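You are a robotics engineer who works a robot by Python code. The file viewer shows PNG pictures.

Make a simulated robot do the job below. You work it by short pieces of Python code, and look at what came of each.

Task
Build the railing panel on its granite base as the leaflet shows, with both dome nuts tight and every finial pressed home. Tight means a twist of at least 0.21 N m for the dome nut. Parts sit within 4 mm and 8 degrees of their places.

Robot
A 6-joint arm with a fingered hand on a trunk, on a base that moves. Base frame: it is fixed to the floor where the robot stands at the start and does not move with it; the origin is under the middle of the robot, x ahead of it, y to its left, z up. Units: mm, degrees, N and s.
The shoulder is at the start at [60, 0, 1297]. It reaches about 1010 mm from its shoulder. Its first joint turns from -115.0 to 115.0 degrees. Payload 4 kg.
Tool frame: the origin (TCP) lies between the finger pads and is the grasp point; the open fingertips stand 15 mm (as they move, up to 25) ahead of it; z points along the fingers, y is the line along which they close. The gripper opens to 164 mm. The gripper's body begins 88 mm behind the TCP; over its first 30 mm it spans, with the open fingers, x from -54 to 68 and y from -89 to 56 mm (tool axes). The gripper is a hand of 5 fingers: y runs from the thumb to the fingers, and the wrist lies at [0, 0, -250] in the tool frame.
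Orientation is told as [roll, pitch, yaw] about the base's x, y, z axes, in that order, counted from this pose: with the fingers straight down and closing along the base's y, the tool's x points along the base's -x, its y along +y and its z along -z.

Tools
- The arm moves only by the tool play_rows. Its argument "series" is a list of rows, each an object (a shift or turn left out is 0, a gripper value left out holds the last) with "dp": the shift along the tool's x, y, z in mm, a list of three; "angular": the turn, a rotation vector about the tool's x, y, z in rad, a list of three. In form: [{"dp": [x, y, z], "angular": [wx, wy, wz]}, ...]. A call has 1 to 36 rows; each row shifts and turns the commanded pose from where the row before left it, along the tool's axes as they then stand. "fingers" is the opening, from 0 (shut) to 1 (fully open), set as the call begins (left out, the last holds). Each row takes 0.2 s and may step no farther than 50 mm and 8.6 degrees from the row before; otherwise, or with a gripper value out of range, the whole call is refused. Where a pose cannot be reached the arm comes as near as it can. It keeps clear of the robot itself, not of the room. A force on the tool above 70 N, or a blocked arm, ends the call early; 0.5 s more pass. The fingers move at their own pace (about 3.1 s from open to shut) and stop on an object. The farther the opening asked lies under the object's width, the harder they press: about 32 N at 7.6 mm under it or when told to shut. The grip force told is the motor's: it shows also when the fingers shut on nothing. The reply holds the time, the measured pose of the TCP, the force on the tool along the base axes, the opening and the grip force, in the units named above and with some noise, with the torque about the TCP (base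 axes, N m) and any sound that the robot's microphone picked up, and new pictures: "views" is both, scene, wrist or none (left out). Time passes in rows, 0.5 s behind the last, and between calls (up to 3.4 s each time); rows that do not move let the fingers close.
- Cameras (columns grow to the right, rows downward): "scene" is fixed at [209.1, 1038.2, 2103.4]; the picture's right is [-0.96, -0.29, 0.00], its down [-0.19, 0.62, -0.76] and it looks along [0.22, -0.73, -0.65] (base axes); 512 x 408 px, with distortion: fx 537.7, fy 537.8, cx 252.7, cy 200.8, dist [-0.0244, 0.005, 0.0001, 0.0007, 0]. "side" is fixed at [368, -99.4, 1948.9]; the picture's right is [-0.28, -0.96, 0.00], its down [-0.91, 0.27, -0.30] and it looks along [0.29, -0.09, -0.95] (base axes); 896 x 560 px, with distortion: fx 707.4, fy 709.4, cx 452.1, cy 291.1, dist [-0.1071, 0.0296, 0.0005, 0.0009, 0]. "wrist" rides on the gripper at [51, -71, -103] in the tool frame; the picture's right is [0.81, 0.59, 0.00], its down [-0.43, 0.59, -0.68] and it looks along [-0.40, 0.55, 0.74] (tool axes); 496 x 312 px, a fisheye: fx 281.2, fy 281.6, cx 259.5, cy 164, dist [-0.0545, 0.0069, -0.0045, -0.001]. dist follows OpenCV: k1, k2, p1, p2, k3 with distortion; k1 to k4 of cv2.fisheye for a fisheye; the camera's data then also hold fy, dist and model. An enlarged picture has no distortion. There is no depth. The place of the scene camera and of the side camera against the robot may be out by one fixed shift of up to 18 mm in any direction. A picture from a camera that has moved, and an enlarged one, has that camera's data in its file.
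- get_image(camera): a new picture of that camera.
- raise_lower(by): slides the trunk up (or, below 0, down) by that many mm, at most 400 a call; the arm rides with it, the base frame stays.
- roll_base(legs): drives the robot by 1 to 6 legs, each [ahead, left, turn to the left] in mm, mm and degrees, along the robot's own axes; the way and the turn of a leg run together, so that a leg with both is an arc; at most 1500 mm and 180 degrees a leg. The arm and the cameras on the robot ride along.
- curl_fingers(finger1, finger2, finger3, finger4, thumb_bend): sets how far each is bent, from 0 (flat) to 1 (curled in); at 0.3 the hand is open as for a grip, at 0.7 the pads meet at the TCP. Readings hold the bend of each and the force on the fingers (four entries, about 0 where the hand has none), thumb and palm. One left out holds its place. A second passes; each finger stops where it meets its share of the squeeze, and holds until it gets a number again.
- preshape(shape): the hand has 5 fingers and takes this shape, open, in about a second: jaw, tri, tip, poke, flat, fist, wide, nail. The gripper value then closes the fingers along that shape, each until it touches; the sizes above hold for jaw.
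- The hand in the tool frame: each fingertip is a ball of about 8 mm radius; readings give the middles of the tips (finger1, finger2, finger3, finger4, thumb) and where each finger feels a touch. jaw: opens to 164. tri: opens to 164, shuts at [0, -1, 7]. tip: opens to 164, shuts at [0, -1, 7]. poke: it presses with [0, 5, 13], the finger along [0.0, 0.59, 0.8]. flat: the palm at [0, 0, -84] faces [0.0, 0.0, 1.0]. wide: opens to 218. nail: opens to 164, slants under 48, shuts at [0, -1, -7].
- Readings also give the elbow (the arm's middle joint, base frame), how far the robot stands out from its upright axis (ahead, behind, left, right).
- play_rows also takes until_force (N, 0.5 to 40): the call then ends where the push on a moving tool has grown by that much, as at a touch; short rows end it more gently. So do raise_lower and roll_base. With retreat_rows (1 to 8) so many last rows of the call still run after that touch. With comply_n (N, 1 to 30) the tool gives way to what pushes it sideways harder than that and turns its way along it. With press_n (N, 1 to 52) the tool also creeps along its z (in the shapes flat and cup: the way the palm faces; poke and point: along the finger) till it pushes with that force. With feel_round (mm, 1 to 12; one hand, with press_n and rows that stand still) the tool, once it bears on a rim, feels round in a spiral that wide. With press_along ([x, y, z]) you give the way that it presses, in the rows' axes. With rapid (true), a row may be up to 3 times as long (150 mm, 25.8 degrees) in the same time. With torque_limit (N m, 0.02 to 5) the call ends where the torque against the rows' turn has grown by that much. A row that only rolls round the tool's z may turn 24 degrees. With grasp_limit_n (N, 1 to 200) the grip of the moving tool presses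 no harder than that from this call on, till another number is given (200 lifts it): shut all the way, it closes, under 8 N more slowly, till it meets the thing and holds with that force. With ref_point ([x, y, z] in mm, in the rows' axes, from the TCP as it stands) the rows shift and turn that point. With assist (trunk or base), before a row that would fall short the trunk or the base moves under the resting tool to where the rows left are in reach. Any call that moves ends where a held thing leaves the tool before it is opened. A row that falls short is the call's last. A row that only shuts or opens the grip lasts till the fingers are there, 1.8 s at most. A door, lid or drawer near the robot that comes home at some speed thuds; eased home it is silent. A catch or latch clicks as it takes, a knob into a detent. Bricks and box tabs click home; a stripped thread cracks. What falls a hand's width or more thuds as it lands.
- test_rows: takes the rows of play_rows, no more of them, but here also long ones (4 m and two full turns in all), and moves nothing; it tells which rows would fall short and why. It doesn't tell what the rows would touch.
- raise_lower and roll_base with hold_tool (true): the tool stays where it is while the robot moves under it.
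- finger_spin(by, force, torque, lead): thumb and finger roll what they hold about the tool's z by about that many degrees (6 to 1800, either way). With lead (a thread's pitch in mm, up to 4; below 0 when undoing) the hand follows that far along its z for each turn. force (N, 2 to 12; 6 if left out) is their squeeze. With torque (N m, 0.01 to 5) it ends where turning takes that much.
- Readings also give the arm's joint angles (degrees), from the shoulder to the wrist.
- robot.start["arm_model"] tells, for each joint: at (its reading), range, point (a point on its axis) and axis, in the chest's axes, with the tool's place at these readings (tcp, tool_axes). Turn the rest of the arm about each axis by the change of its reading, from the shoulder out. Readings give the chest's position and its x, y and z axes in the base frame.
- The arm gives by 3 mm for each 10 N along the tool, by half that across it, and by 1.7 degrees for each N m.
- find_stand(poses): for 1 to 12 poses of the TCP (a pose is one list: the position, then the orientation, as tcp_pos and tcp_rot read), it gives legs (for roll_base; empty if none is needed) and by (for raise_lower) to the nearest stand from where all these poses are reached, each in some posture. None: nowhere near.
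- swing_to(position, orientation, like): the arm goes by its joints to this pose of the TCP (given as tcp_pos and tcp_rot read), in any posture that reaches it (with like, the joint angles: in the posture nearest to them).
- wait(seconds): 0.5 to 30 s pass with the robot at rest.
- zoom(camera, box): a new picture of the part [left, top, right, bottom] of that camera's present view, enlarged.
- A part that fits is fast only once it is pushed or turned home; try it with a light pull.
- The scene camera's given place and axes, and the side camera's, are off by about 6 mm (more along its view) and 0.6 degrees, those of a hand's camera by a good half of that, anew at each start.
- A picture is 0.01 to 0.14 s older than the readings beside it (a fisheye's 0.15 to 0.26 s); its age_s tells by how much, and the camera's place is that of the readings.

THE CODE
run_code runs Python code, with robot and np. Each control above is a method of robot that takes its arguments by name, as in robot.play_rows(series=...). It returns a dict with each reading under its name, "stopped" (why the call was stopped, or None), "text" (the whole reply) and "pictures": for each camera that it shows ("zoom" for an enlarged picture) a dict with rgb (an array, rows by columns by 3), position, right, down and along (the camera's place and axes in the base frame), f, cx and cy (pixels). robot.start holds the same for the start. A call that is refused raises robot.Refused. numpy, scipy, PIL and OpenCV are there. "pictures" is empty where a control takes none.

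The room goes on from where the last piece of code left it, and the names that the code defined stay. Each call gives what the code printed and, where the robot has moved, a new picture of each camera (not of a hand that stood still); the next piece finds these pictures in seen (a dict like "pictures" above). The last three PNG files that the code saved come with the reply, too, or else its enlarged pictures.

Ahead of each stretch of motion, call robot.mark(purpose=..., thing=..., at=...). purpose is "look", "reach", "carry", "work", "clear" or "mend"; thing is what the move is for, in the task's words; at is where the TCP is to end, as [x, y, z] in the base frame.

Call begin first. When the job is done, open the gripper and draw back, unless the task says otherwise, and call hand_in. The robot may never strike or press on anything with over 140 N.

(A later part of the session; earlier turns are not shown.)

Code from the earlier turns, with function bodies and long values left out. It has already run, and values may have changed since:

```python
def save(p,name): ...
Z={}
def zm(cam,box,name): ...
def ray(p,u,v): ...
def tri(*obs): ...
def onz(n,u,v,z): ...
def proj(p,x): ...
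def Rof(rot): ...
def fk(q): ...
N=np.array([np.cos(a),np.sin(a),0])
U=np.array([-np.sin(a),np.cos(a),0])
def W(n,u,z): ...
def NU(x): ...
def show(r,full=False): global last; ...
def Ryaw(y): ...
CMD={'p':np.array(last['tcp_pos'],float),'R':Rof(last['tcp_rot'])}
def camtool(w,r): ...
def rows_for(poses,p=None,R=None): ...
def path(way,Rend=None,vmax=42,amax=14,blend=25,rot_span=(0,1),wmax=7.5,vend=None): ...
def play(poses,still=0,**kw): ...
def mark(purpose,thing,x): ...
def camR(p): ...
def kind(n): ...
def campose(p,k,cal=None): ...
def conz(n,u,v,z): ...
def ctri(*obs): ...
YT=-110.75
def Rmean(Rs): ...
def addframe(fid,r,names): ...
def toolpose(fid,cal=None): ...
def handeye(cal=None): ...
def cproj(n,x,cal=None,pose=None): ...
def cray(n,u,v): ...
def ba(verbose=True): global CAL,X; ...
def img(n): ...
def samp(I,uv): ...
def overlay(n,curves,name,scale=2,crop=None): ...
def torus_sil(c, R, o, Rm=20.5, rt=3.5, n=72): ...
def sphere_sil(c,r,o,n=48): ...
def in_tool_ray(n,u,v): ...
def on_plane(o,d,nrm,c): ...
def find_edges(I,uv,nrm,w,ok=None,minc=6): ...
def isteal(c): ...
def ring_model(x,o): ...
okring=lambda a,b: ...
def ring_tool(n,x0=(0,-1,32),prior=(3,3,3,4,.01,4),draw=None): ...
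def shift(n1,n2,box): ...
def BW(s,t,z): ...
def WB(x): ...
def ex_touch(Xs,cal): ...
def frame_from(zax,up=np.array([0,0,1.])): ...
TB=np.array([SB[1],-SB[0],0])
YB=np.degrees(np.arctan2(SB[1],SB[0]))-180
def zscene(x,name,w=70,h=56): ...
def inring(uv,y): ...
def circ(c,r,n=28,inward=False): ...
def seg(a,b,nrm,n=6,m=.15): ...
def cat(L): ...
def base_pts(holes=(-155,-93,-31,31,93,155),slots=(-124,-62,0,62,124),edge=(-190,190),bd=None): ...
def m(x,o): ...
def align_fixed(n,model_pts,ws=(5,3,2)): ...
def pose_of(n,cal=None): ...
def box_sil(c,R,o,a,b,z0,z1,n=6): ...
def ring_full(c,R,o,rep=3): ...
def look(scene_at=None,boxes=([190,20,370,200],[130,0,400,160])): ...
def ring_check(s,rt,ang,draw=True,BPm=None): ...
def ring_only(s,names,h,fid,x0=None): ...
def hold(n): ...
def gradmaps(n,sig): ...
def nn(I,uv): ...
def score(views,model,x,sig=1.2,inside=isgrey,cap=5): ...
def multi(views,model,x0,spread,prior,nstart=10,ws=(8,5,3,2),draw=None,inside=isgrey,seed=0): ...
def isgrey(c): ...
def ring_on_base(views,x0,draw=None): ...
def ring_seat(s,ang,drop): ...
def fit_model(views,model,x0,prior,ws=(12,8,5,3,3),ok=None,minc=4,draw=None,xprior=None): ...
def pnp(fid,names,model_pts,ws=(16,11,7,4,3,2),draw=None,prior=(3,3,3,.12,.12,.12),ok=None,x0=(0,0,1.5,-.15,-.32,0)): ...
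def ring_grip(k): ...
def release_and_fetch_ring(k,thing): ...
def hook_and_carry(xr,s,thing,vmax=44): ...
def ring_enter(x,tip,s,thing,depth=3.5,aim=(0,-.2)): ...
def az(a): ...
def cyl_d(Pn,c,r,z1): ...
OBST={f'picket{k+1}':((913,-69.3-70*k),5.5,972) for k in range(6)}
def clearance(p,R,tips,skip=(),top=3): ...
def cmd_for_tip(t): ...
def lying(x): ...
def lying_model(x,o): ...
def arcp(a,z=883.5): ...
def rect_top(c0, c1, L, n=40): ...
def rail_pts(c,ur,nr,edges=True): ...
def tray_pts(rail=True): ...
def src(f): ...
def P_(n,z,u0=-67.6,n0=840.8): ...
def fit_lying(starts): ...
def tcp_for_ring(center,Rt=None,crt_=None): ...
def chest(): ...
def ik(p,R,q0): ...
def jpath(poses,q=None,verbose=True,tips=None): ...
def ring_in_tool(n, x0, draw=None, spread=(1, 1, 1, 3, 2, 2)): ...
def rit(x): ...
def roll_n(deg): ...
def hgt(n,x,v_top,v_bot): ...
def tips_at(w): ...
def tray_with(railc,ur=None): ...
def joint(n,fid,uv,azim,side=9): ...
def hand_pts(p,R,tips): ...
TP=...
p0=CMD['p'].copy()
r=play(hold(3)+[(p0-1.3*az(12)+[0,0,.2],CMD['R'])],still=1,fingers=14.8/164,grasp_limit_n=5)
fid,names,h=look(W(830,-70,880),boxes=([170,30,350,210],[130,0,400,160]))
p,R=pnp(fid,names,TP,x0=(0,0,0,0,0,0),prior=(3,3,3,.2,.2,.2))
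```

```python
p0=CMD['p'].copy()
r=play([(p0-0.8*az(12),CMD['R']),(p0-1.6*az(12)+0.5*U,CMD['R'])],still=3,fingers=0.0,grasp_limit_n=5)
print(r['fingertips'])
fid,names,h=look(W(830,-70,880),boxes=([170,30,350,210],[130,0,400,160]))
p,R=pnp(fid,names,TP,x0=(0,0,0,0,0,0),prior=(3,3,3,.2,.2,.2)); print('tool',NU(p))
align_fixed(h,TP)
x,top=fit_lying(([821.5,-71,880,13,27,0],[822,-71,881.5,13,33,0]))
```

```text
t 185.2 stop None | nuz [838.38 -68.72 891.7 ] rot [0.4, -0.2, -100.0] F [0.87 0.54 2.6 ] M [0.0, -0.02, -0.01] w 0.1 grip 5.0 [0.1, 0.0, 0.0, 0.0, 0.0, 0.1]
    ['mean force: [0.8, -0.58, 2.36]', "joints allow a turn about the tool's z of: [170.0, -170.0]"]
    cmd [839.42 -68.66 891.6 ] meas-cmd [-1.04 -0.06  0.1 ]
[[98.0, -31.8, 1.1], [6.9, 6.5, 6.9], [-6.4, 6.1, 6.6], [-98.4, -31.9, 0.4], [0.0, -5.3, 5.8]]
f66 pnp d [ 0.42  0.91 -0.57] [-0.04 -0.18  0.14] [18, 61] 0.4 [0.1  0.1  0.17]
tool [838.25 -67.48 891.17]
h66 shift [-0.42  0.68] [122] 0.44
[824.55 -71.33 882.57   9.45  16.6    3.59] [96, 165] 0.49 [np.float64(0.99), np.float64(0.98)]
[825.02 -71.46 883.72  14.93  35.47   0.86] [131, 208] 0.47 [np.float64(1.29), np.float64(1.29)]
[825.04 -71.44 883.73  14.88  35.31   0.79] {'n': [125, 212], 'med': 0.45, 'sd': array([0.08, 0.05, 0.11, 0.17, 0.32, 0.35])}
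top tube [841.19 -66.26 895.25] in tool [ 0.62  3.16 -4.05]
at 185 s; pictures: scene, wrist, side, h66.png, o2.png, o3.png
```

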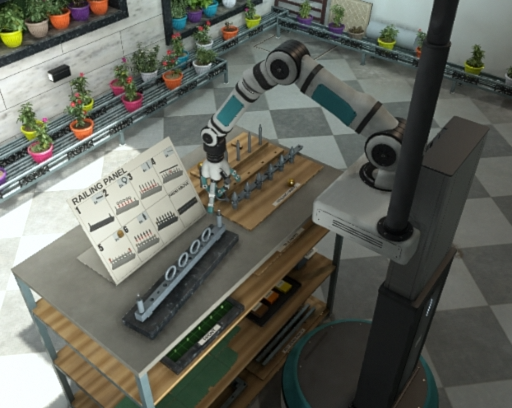

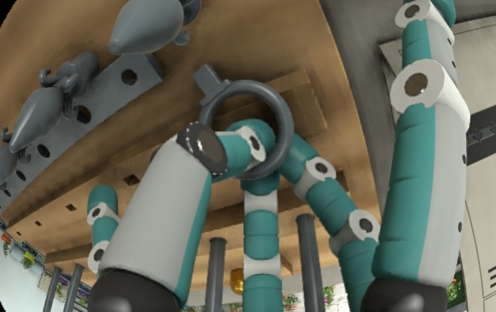

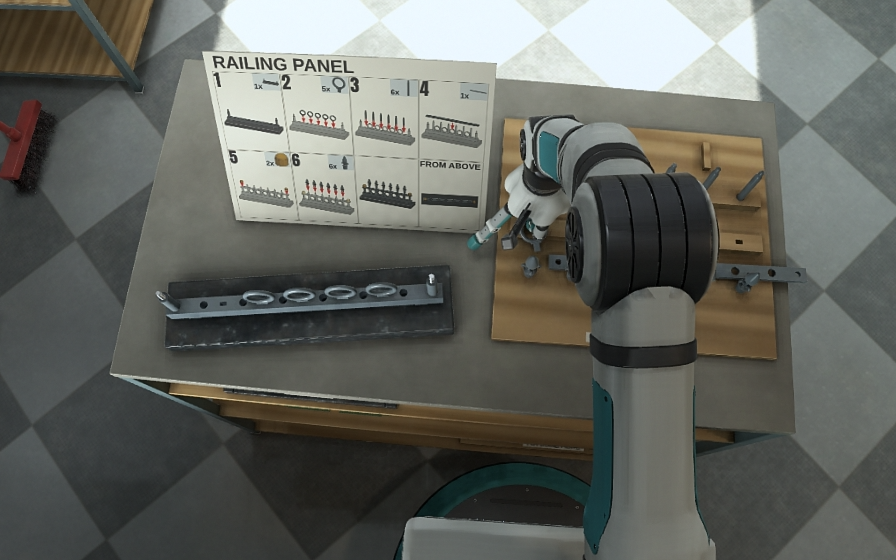

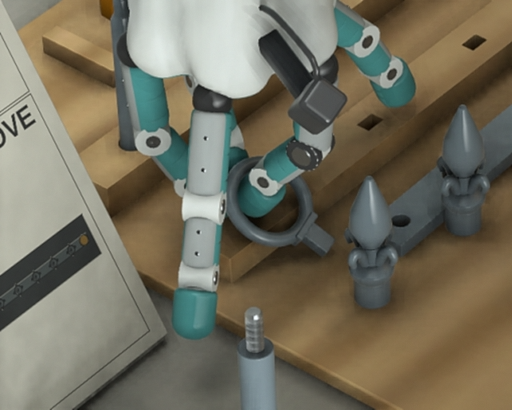

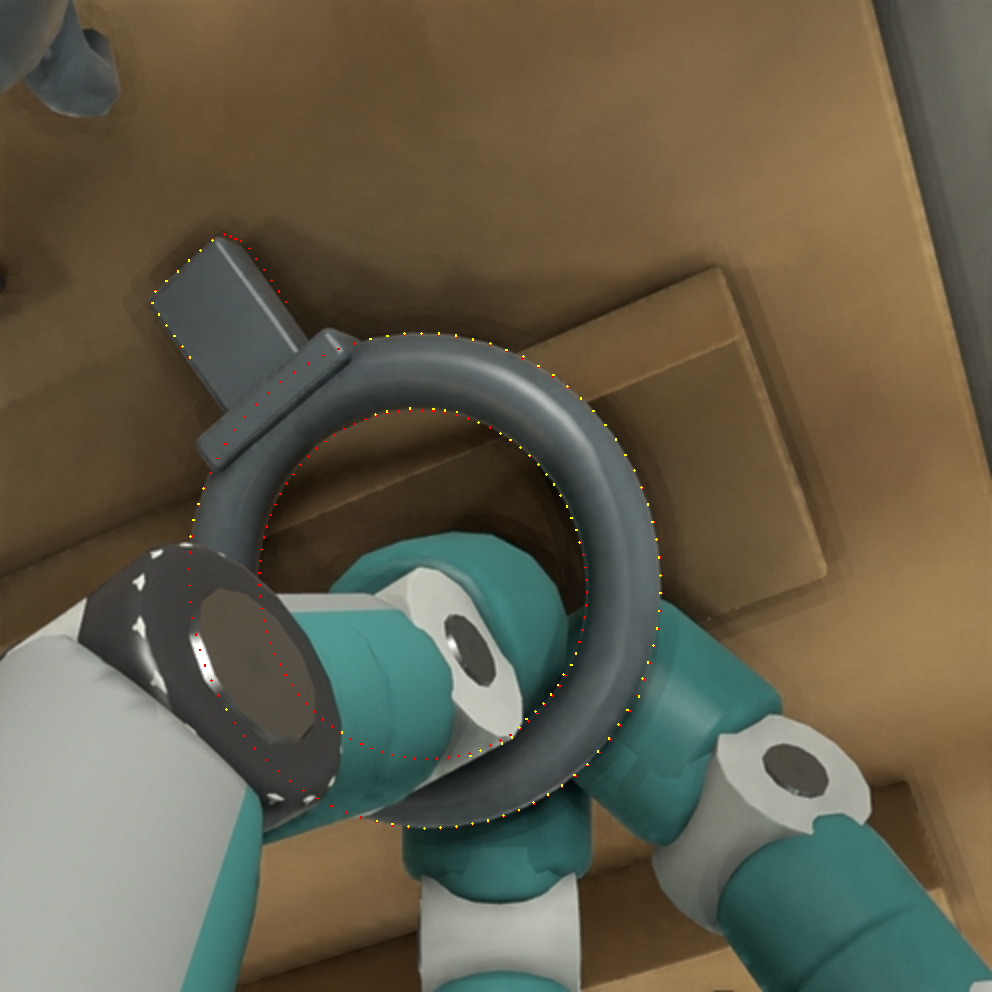

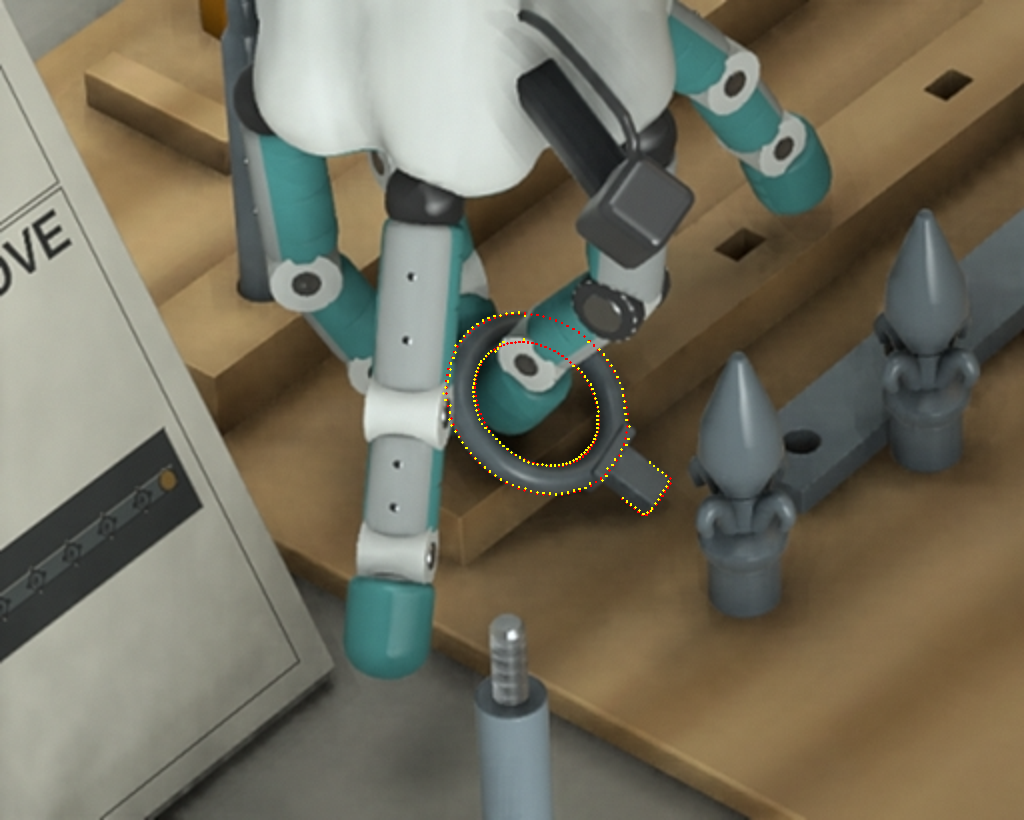

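```python
s=124; mark('carry','fifth ring',BW(s,-2,37))
tgt=BW(s+1,4,61); p0=CMD['p'].copy(); R_=CMD['R'].copy(); a=az(12)
lift=[(p0-d*a+[0,0,z],R_) for d,z in ((1,2),(4,6.5),(9,12),(15,18),(21,24),(26,31),(28,40))]
CMD['p']=lift[-1][0].copy(); ps=path([CMD['p']+[0,0,75],W(780,50,1030),tgt+[0,0,50],tgt],Ryaw(YB),vmax=42,amax=10,vend=5,blend=[45,60,25],rot_span=(.15,.85)); CMD['p']=p0
print(len(lift+ps),min(clearance(p_,R__,last['fingertips'])[0][1] for p_,R__ in lift+ps))
r=play(lift+ps,still=1)
x,tip=ring_check(s,[-.8,-.5,14.8],[9,1,0])
```

```text
28 12.2
t 191.8 stop None | nuz [657.73 404.8  976.9 ] rot [0.2, -0.1, -103.1] F [ 0.13 -0.06 -0.1 ] M [-0.02, 0.0, 0.0] w 0.0 grip 4.9 [0.0, 0.0, 0.1, 0.0, 0.0, 0.1]
    ["joints allow a turn about the tool's z of: [120.0, -220.0]"]
    cmd [657.53 404.4  978.01] meas-cmd [ 0.2   0.4  -1.11]
f67 pnp d [-0.48  0.49  0.36] [-0.16 -0.32  0.01] [91, 145] 0.14 [0.15 0.11 0.24]
h67 shift [0.08 0.18] [168] 0.18
tool in B [126.84   3.23  60.83] cmd [125.   4.  61.]
ring [126.09   1.4   47.88   6.37   4.83   0.32] [124, 206] 0.44 [np.float64(1.39), np.float64(1.38), np.float64(1.38), np.float64(1.38), np.float64(1.38)] tab tip [122.89  -2.8   10.25]
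ring in tool [-0.71 -1.94 12.94]
at 192 s; pictures: scene, wrist, side, h67.png, o2.png, o3.png
```

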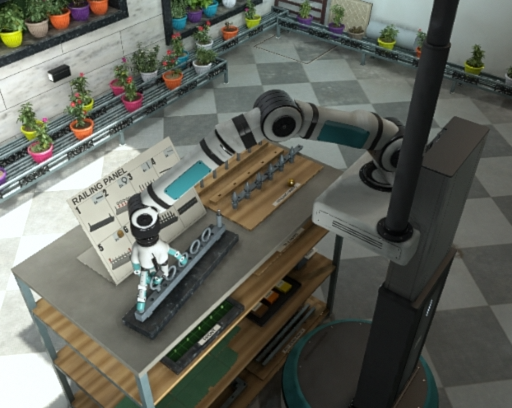

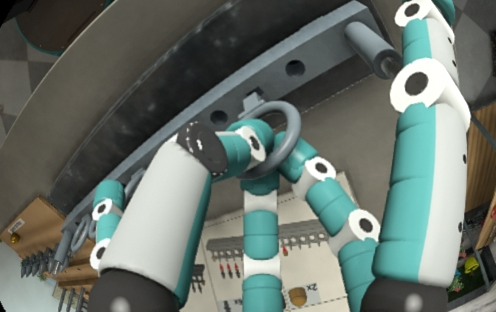

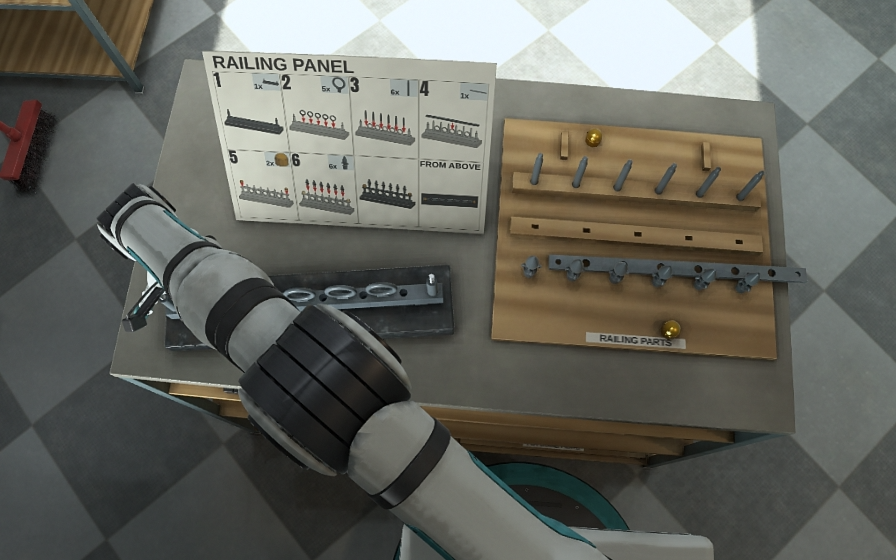

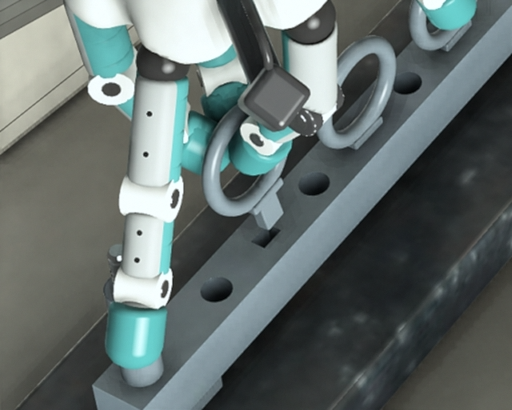

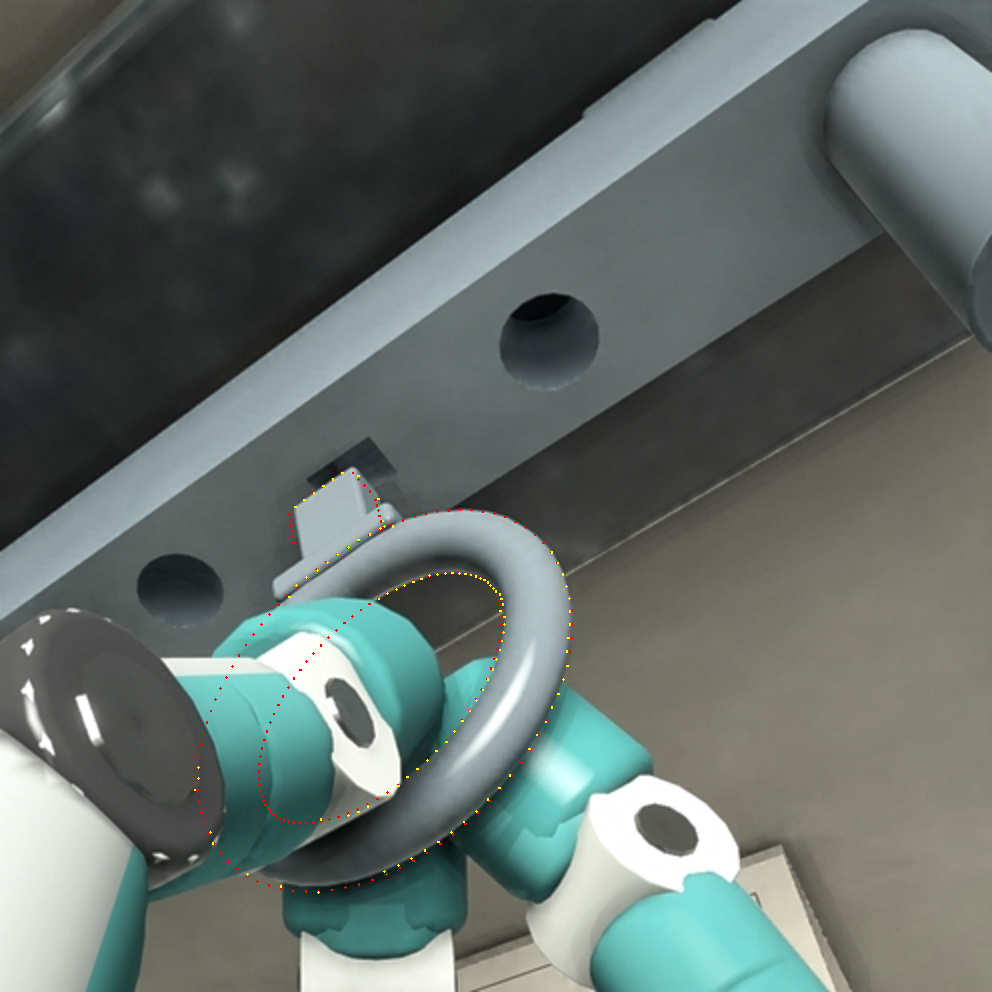

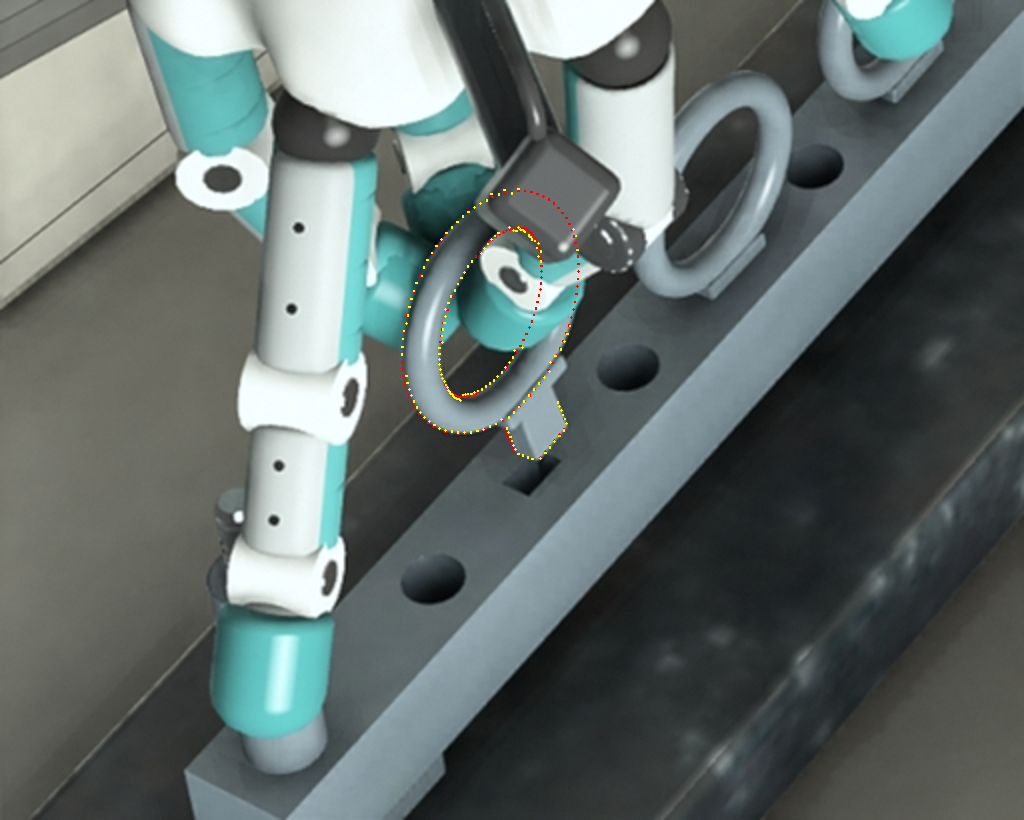

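```python
zm('side',[490,105,660,211],'T_a'); zm('side',[640,115,810,221],'T_b'); zm('side',[490,200,660,306],'T_c'); zm('side',[650,230,820,336],'T_d'); zm('side',[620,290,720,352],'T_e'); zm('side',[545,110,645,172],'T_f')
zscene(W(913,-140,920),'T_s1',w=80,h=64); zscene(W(913,-350,920),'T_s2',w=80,h=64); zscene(W(770,-140,890),'T_s3',w=80,h=64); zscene(W(770,-380,890),'T_s4',w=80,h=64)
zscene(W(674,-295,872),'T_s5',w=40,h=32); zscene(W(1011,-171,872),'T_s6',w=40,h=32)
xe=ring_enter(x,tip,124,'fifth ring')
```

```text
t 193.5 stop None | nuz [660.15 406.03 963.6 ] rot [0.2, -0.1, -103.1] F [-0.4   0.49 -0.8 ] M [0.0, -0.01, 0.02] w 0.0 grip 4.6 [0.1, 0.0, 0.0, 0.1, 0.1, 0.0]
    ["joints allow a turn about the tool's z of: [120.0, -220.0]"]
    cmd [659.98 405.82 964.26] meas-cmd [ 0.17  0.21 -0.66]
ring shift in the hand (px) (array([ 1.14, -0.38]), np.float32(0.97537124))
f68 pnp d [-0.63 -0.54  1.39] [-0.19 -0.32 -0.04] [84, 128] 0.28 [0.13 0.1  0.24]
h68 shift [0.09 0.23] [151] 0.19
tool in B [126.8    5.33  48.84] cmd [126.08   6.62  47.25]
ring [125.77   4.72  33.79   6.65  -0.    -0.26] [113, 132] 0.31
at 194 s; pictures: scene, wrist, side, h68.png, o2.png, o3.png
```

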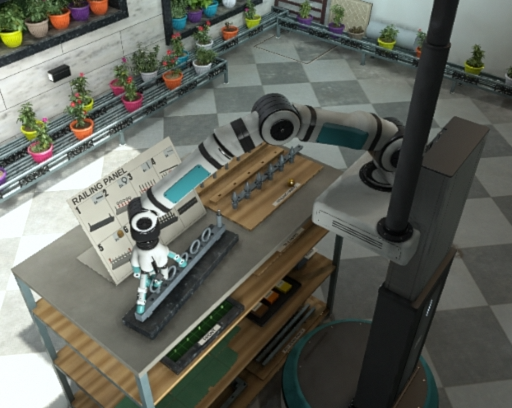

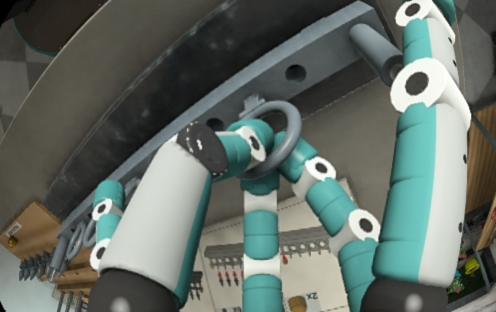

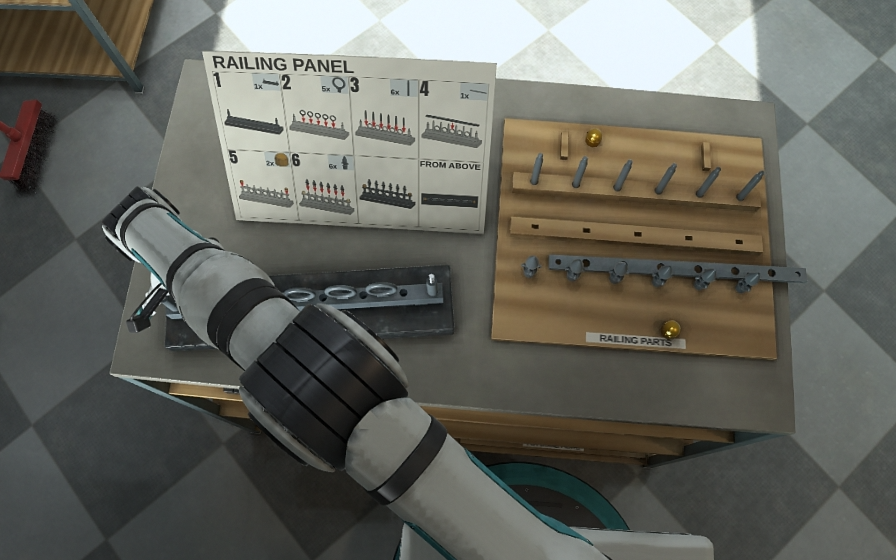

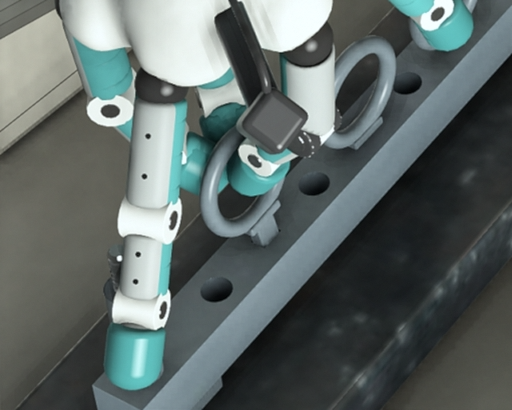

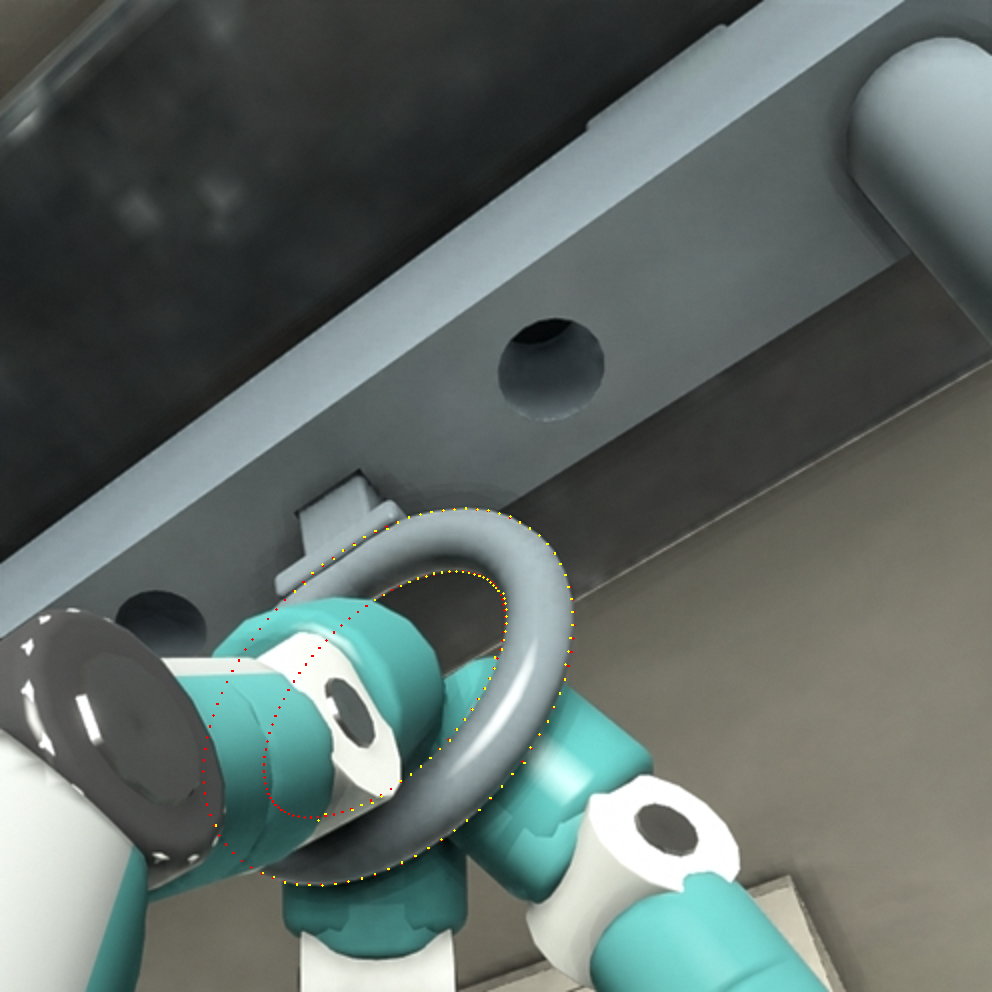

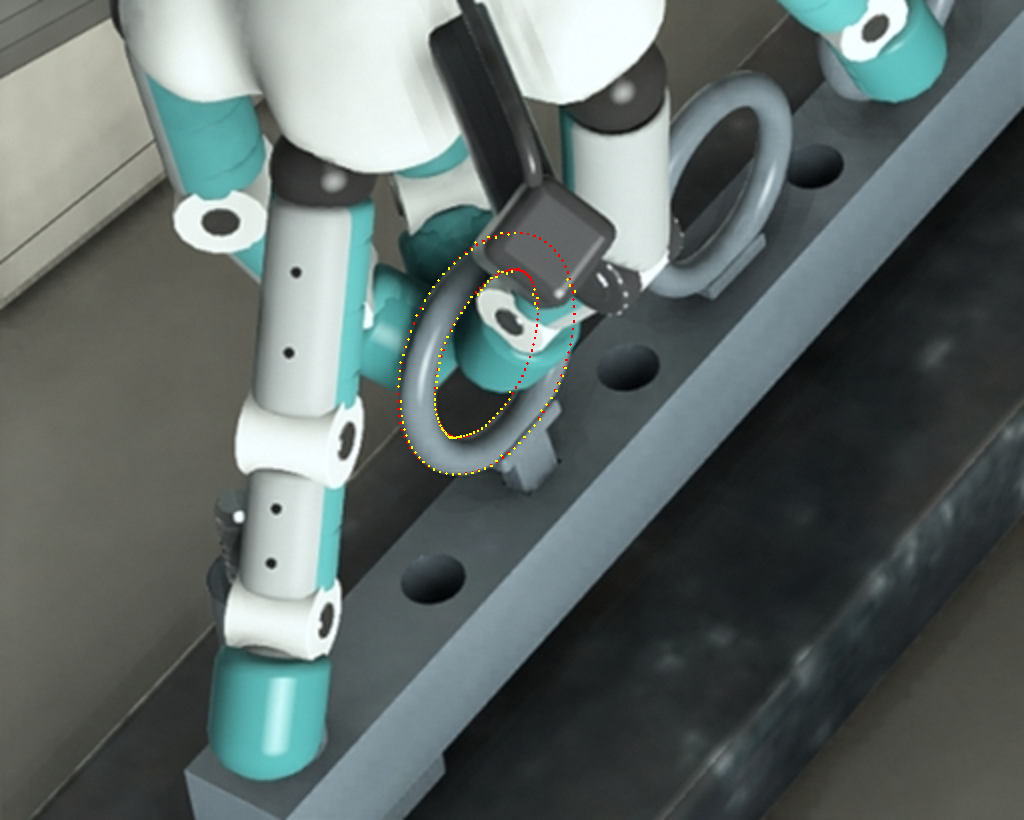

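```python
xe=ring_seat(124,(6.6,3.5),12)
```

```text
t 195.4 stop None | nuz [654.78 402.41 950.7 ] rot [0.2, -0.1, -103.1] F [ 0.28  0.11 -1.1 ] M [0.0, 0.01, 0.0] w 0.3 grip 5.7 [0.0, 0.0, 0.0, 0.1, 0.1, 0.1]
    ["joints allow a turn about the tool's z of: [120.0, -220.0]"]
    cmd [654.74 401.72 952.26] meas-cmd [ 0.04  0.69 -1.56]
f69 pnp d [-0.24  0.76  1.61] [-0.16 -0.28  0.02] [56, 94] 0.31 [0.14 0.09 0.28]
h69 shift [0.08 0.2 ] [143] 0.24
tool in B [124.47   0.51  36.16] cmd [122.72   0.87  35.25]
ring [123.44   1.25  23.29  -0.07   0.     1.24] [108, 130] 0.37
at 195 s; pictures: scene, wrist, side, h69.png, o2.png, o3.png
```

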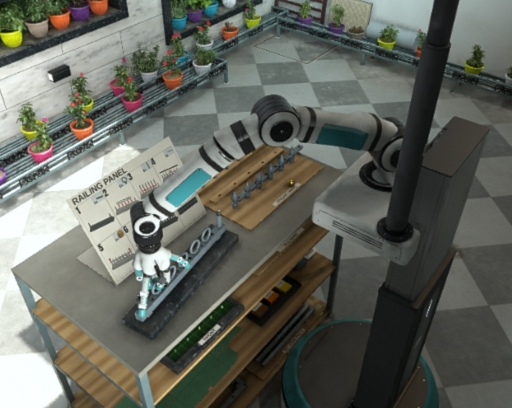

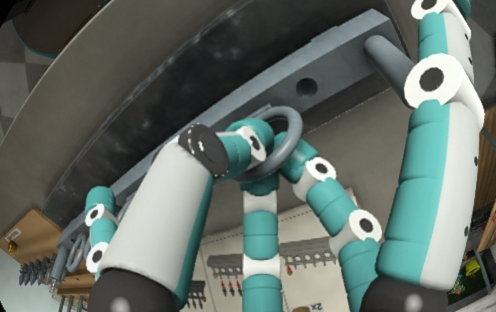

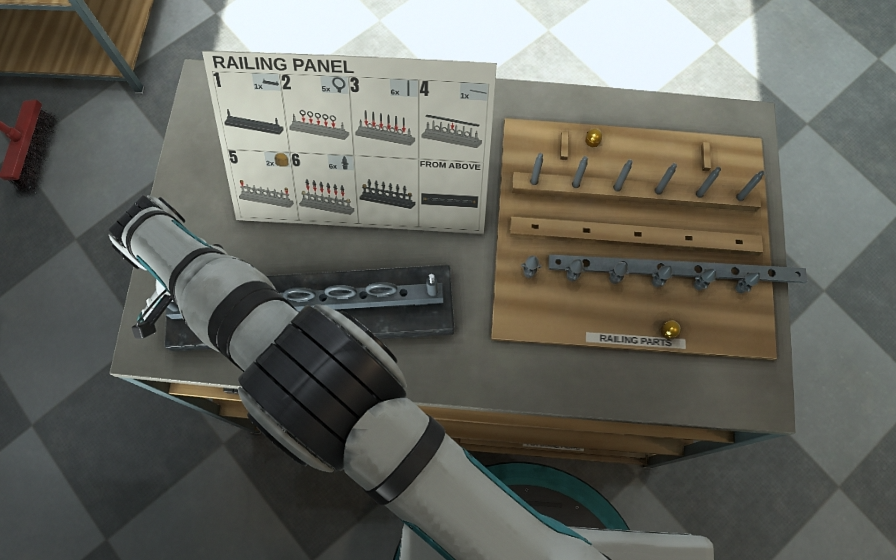

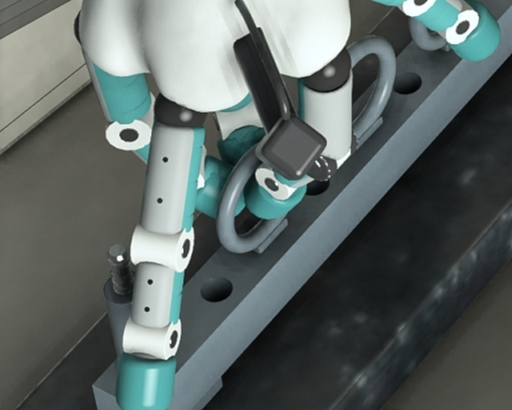

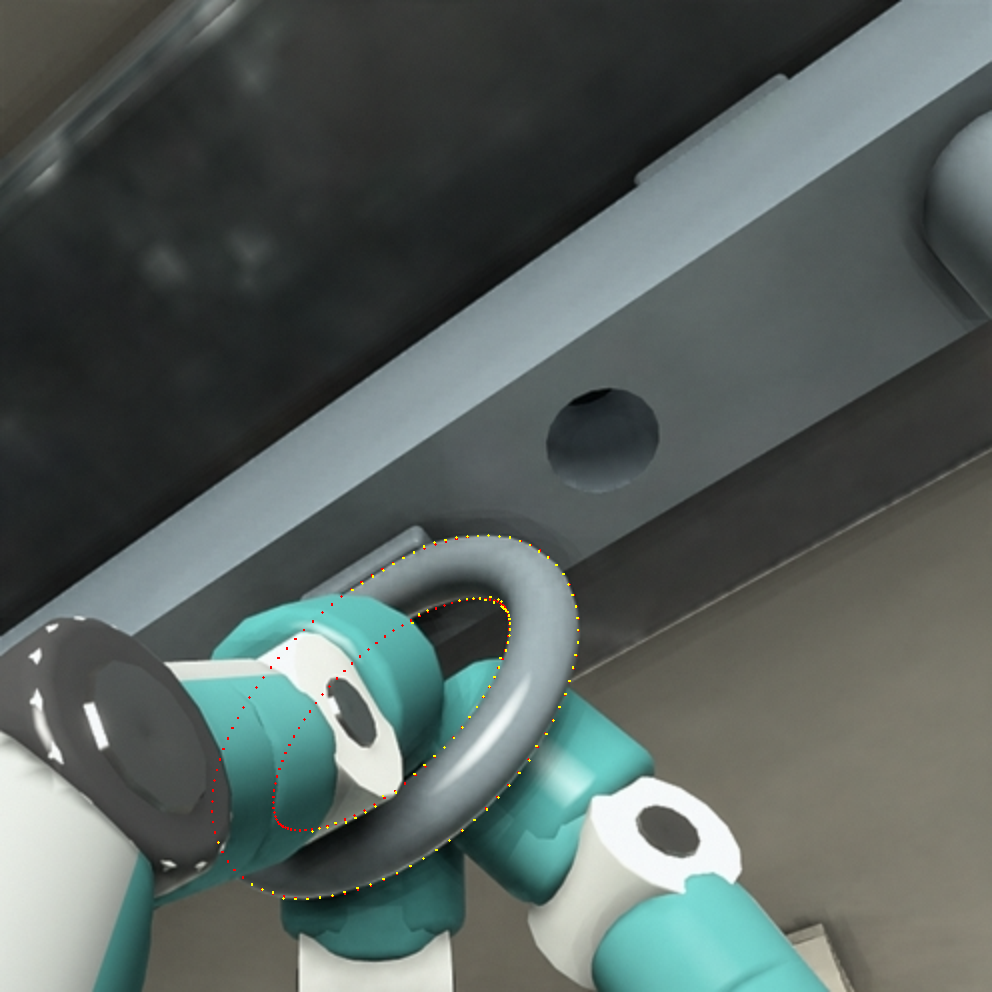

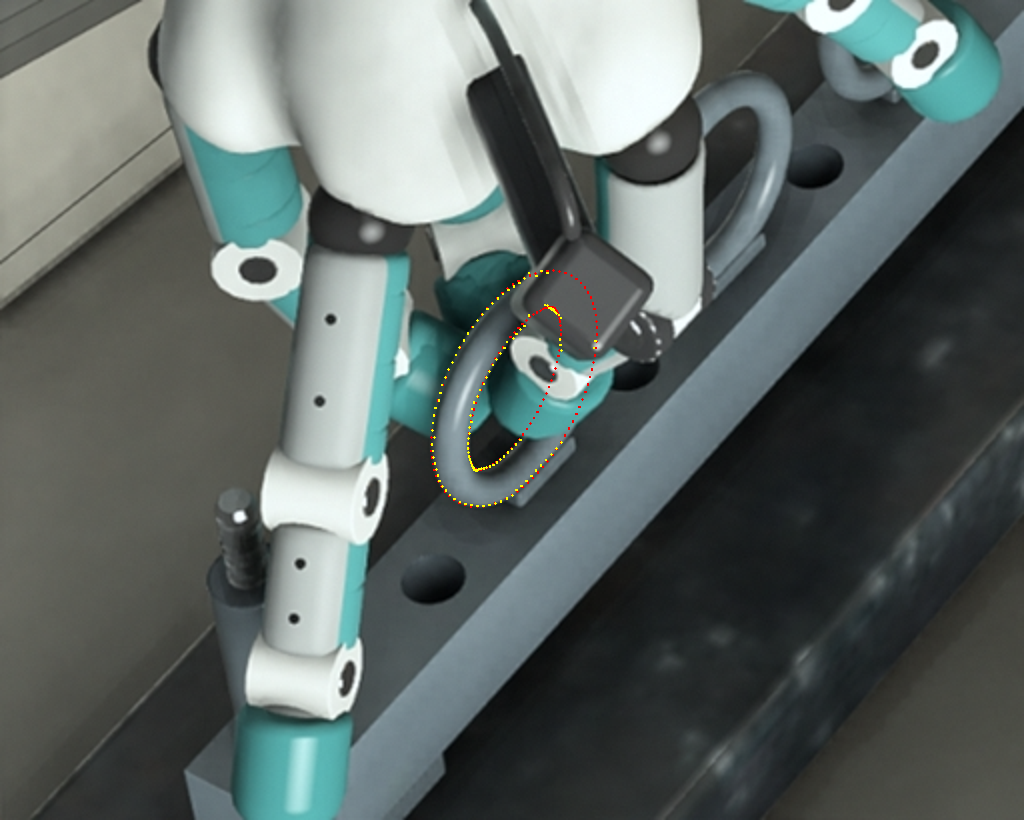

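```python
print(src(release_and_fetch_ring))
zscene(W(913,-69,925),'T_p1',w=50,h=44)
save(Z['T_a'],'a.png'); save(Z['T_s1'],'b.png')
```

```text
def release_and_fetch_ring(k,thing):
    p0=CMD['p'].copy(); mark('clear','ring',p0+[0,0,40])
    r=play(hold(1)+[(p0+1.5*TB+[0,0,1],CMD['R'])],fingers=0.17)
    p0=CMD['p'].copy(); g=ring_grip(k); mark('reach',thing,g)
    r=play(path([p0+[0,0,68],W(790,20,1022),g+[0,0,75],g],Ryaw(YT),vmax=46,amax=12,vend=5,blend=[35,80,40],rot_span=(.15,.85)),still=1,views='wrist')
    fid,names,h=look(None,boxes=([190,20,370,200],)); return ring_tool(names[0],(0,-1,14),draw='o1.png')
at 195 s; pictures: T_p1.png, a.png, b.png
```

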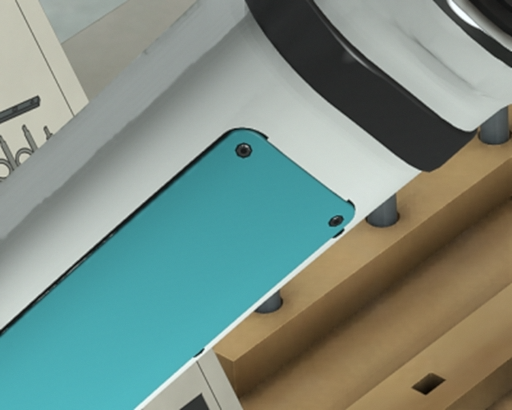

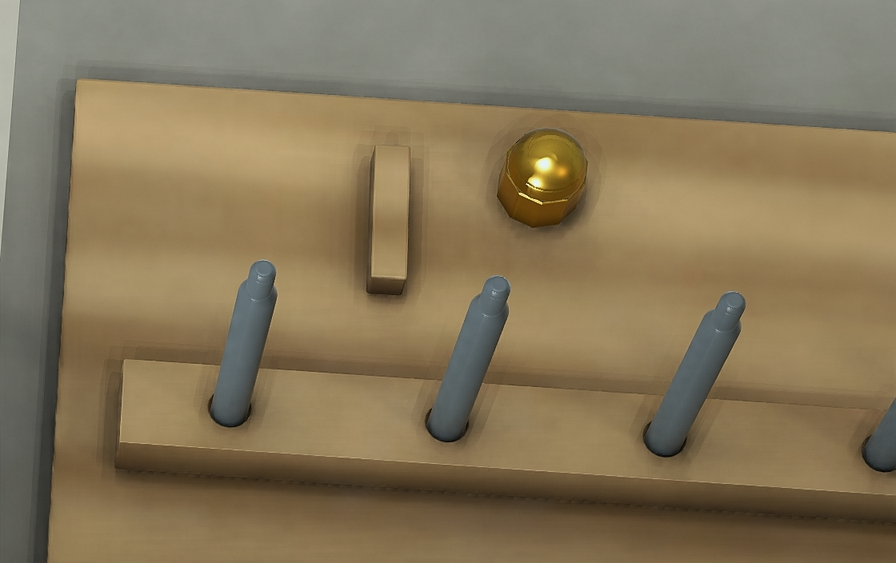

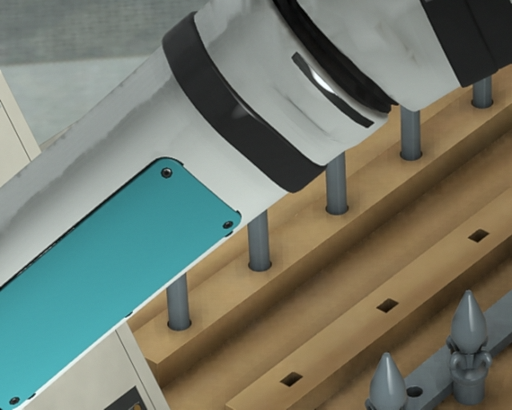

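```python
for uv in ((263,270),(497,286),(732,301)): print('tip',NU(conz('T_a',*uv,971)))
for uv in ((230,409),(447,425),(665,439)): print('hole',NU(conz('T_a',*uv,878.8)))
print('corner',NU(conz('T_a',123,360,878.8)),NU(conz('T_a',121,441,878.8)))
print('dia',cproj('T_a',W(913,-69,930))[1]*37, 'hole',cproj('T_a',W(913,-69,879))[1]*43,'tip',cproj('T_a',W(913,-69,965))[1]*26)
for k in [k for k in OBST if k.startswith('picket')]: OBST[k]=(OBST[k][0],5.7,972)
def ring_obst():
    for s in (-124,-62,0,62,124):
        for j,(ds,z) in enumerate(((-20,32),(-13,43),(0,48),(13,43),(20,32))):
            q=NU(BW(s+ds,0,z)); OBST[f'ring{s}_{j}']=((q[0],q[1]),4,q[2])
ring_obst()
RP=Ryaw(YT+13)
def picket_grip(k): return W(912.9-0.25*k-1.5*0,-69.9-70.05*k,955)
g=picket_grip(0)
for w,tp in (('open',tips_at(30)),('shut',[[96,-31,2],[8,11,6.5],[-8,11,6.5],[-96,-31,2],[0,-14,6.5]])): print(w,clearance(g,RP,tp,skip=('picket1',)))
p0=CMD['p'].copy()
ps=path([p0+[0,0,72],W(810,20,1030),g+[0,0,72],g],RP,vmax=46,amax=12,vend=5,blend=[35,80,40],rot_span=(.15,.85)); print(len(ps))
print(min((clearance(p_,R_,tips_at(30))[0][::-1],k) for k,(p_,R_) in enumerate(ps)))
print([clearance(p_,R_,tips_at(30))[0] for p_,R_ in ps])
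```

```text
tip [912.69 -70.07 971.  ]
tip [ 912.33 -139.84  971.  ]
tip [ 912.33 -209.69  971.  ]
hole [912.66 -70.25 878.8 ]
hole [ 911.97 -140.19  878.8 ]
hole [ 912.01 -210.23  878.8 ]
corner [927.71 -35.   878.8 ] [898.79 -35.69 878.8 ]
dia 11.449647019582367 hole 13.877617747721118 tip 7.808645100171743
open [('picket3', 9.3), ('picket2', 18.9), ('leaflet', 20.6)]
shut [('picket2', 4.6), ('leaflet', 7.3), ('picket3', 24.7)]
21
((6.0, 'ring124_1'), 0)
[('ring124_1', 6.0), ('ring124_2', 10.6), ('ring124_2', 33.4), ('postL', 42.2), ('ring62_2', 48.1), ('ring0_2', 45.7), ('ring-62_2', 49.7), ('postR', 44.1), ('ring-124_2', 60.5), ('postR', 52.8), ('postR', 62.1), ('leaflet', 66.0), ('leaflet', 47.2), ('leaflet', 28.8), ('leaflet', 15.2), ('leaflet', 16.0), ('picket1', 15.8), ('picket1', 7.4), ('picket1', 7.3), ('picket1', 7.3), ('picket1', 7.3)]
at 195 s; pictures: none, as the robot has not moved
```

```python
RP=Ryaw(YT+12)
p0=CMD['p'].copy(); mark('clear','fifth ring',p0+[0,0,40])
r=play(hold(1)+[(p0+1.0*TB+[0,0,1],CMD['R'])],fingers=0.18)
p0=CMD['p'].copy(); g=picket_grip(0)+1.0*N; mark('reach','picket 1',g)
r=play(path([p0+[0,0,72],W(810,20,1030),g+[0,0,72],g],RP,vmax=46,amax=12,vend=5,blend=[35,80,40],rot_span=(.15,.85)),still=1); print(r['fingertips'])
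fid,names,h=look(W(913,-70,930),boxes=([170,30,350,210],[130,0,400,160]))
zscene(BW(100,0,20),'ringsL',w=70,h=56); zm('side',[140,250,340,350],'ringsS')
```

```text
t 196.7 stop None | nuz [655.85 402.7  951.2 ] rot [0.2, -0.1, -103.1] F [-0.09 -0.04  0.2 ] M [-0.01, -0.02, 0.01] w 29.6 grip 0.1 [0.0, 0.1, 0.1, 0.1, 0.0, 0.0]
    ["joints allow a turn about the tool's z of: [120.0, -220.0]"]
    cmd [655.73 401.86 953.26] meas-cmd [ 0.12  0.85 -2.06]
t 201.2 stop None | nuz [911.95 -71.73 955.6 ] rot [0.2, -0.1, -98.9] F [ 0.36 -1.25  0.7 ] M [-0.02, 0.06, -0.01] w 29.6 grip 0.1 [0.0, 0.0, 0.0, 0.0, 0.0, 0.1]
    ["joints allow a turn about the tool's z of: [170.0, -160.0]"]
    cmd [913.9 -69.9 955. ] meas-cmd [-1.95 -1.83  0.6 ]
[[112.8, -36.4, -10.5], [13.1, 18.3, 5.7], [-13.3, 17.8, 6.9], [-112.9, -36.8, -10.6], [0.1, -21.4, 6.0]]
at 201 s; pictures: scene, wrist, side, h70.png, ringsL.png, ringsS.png
```

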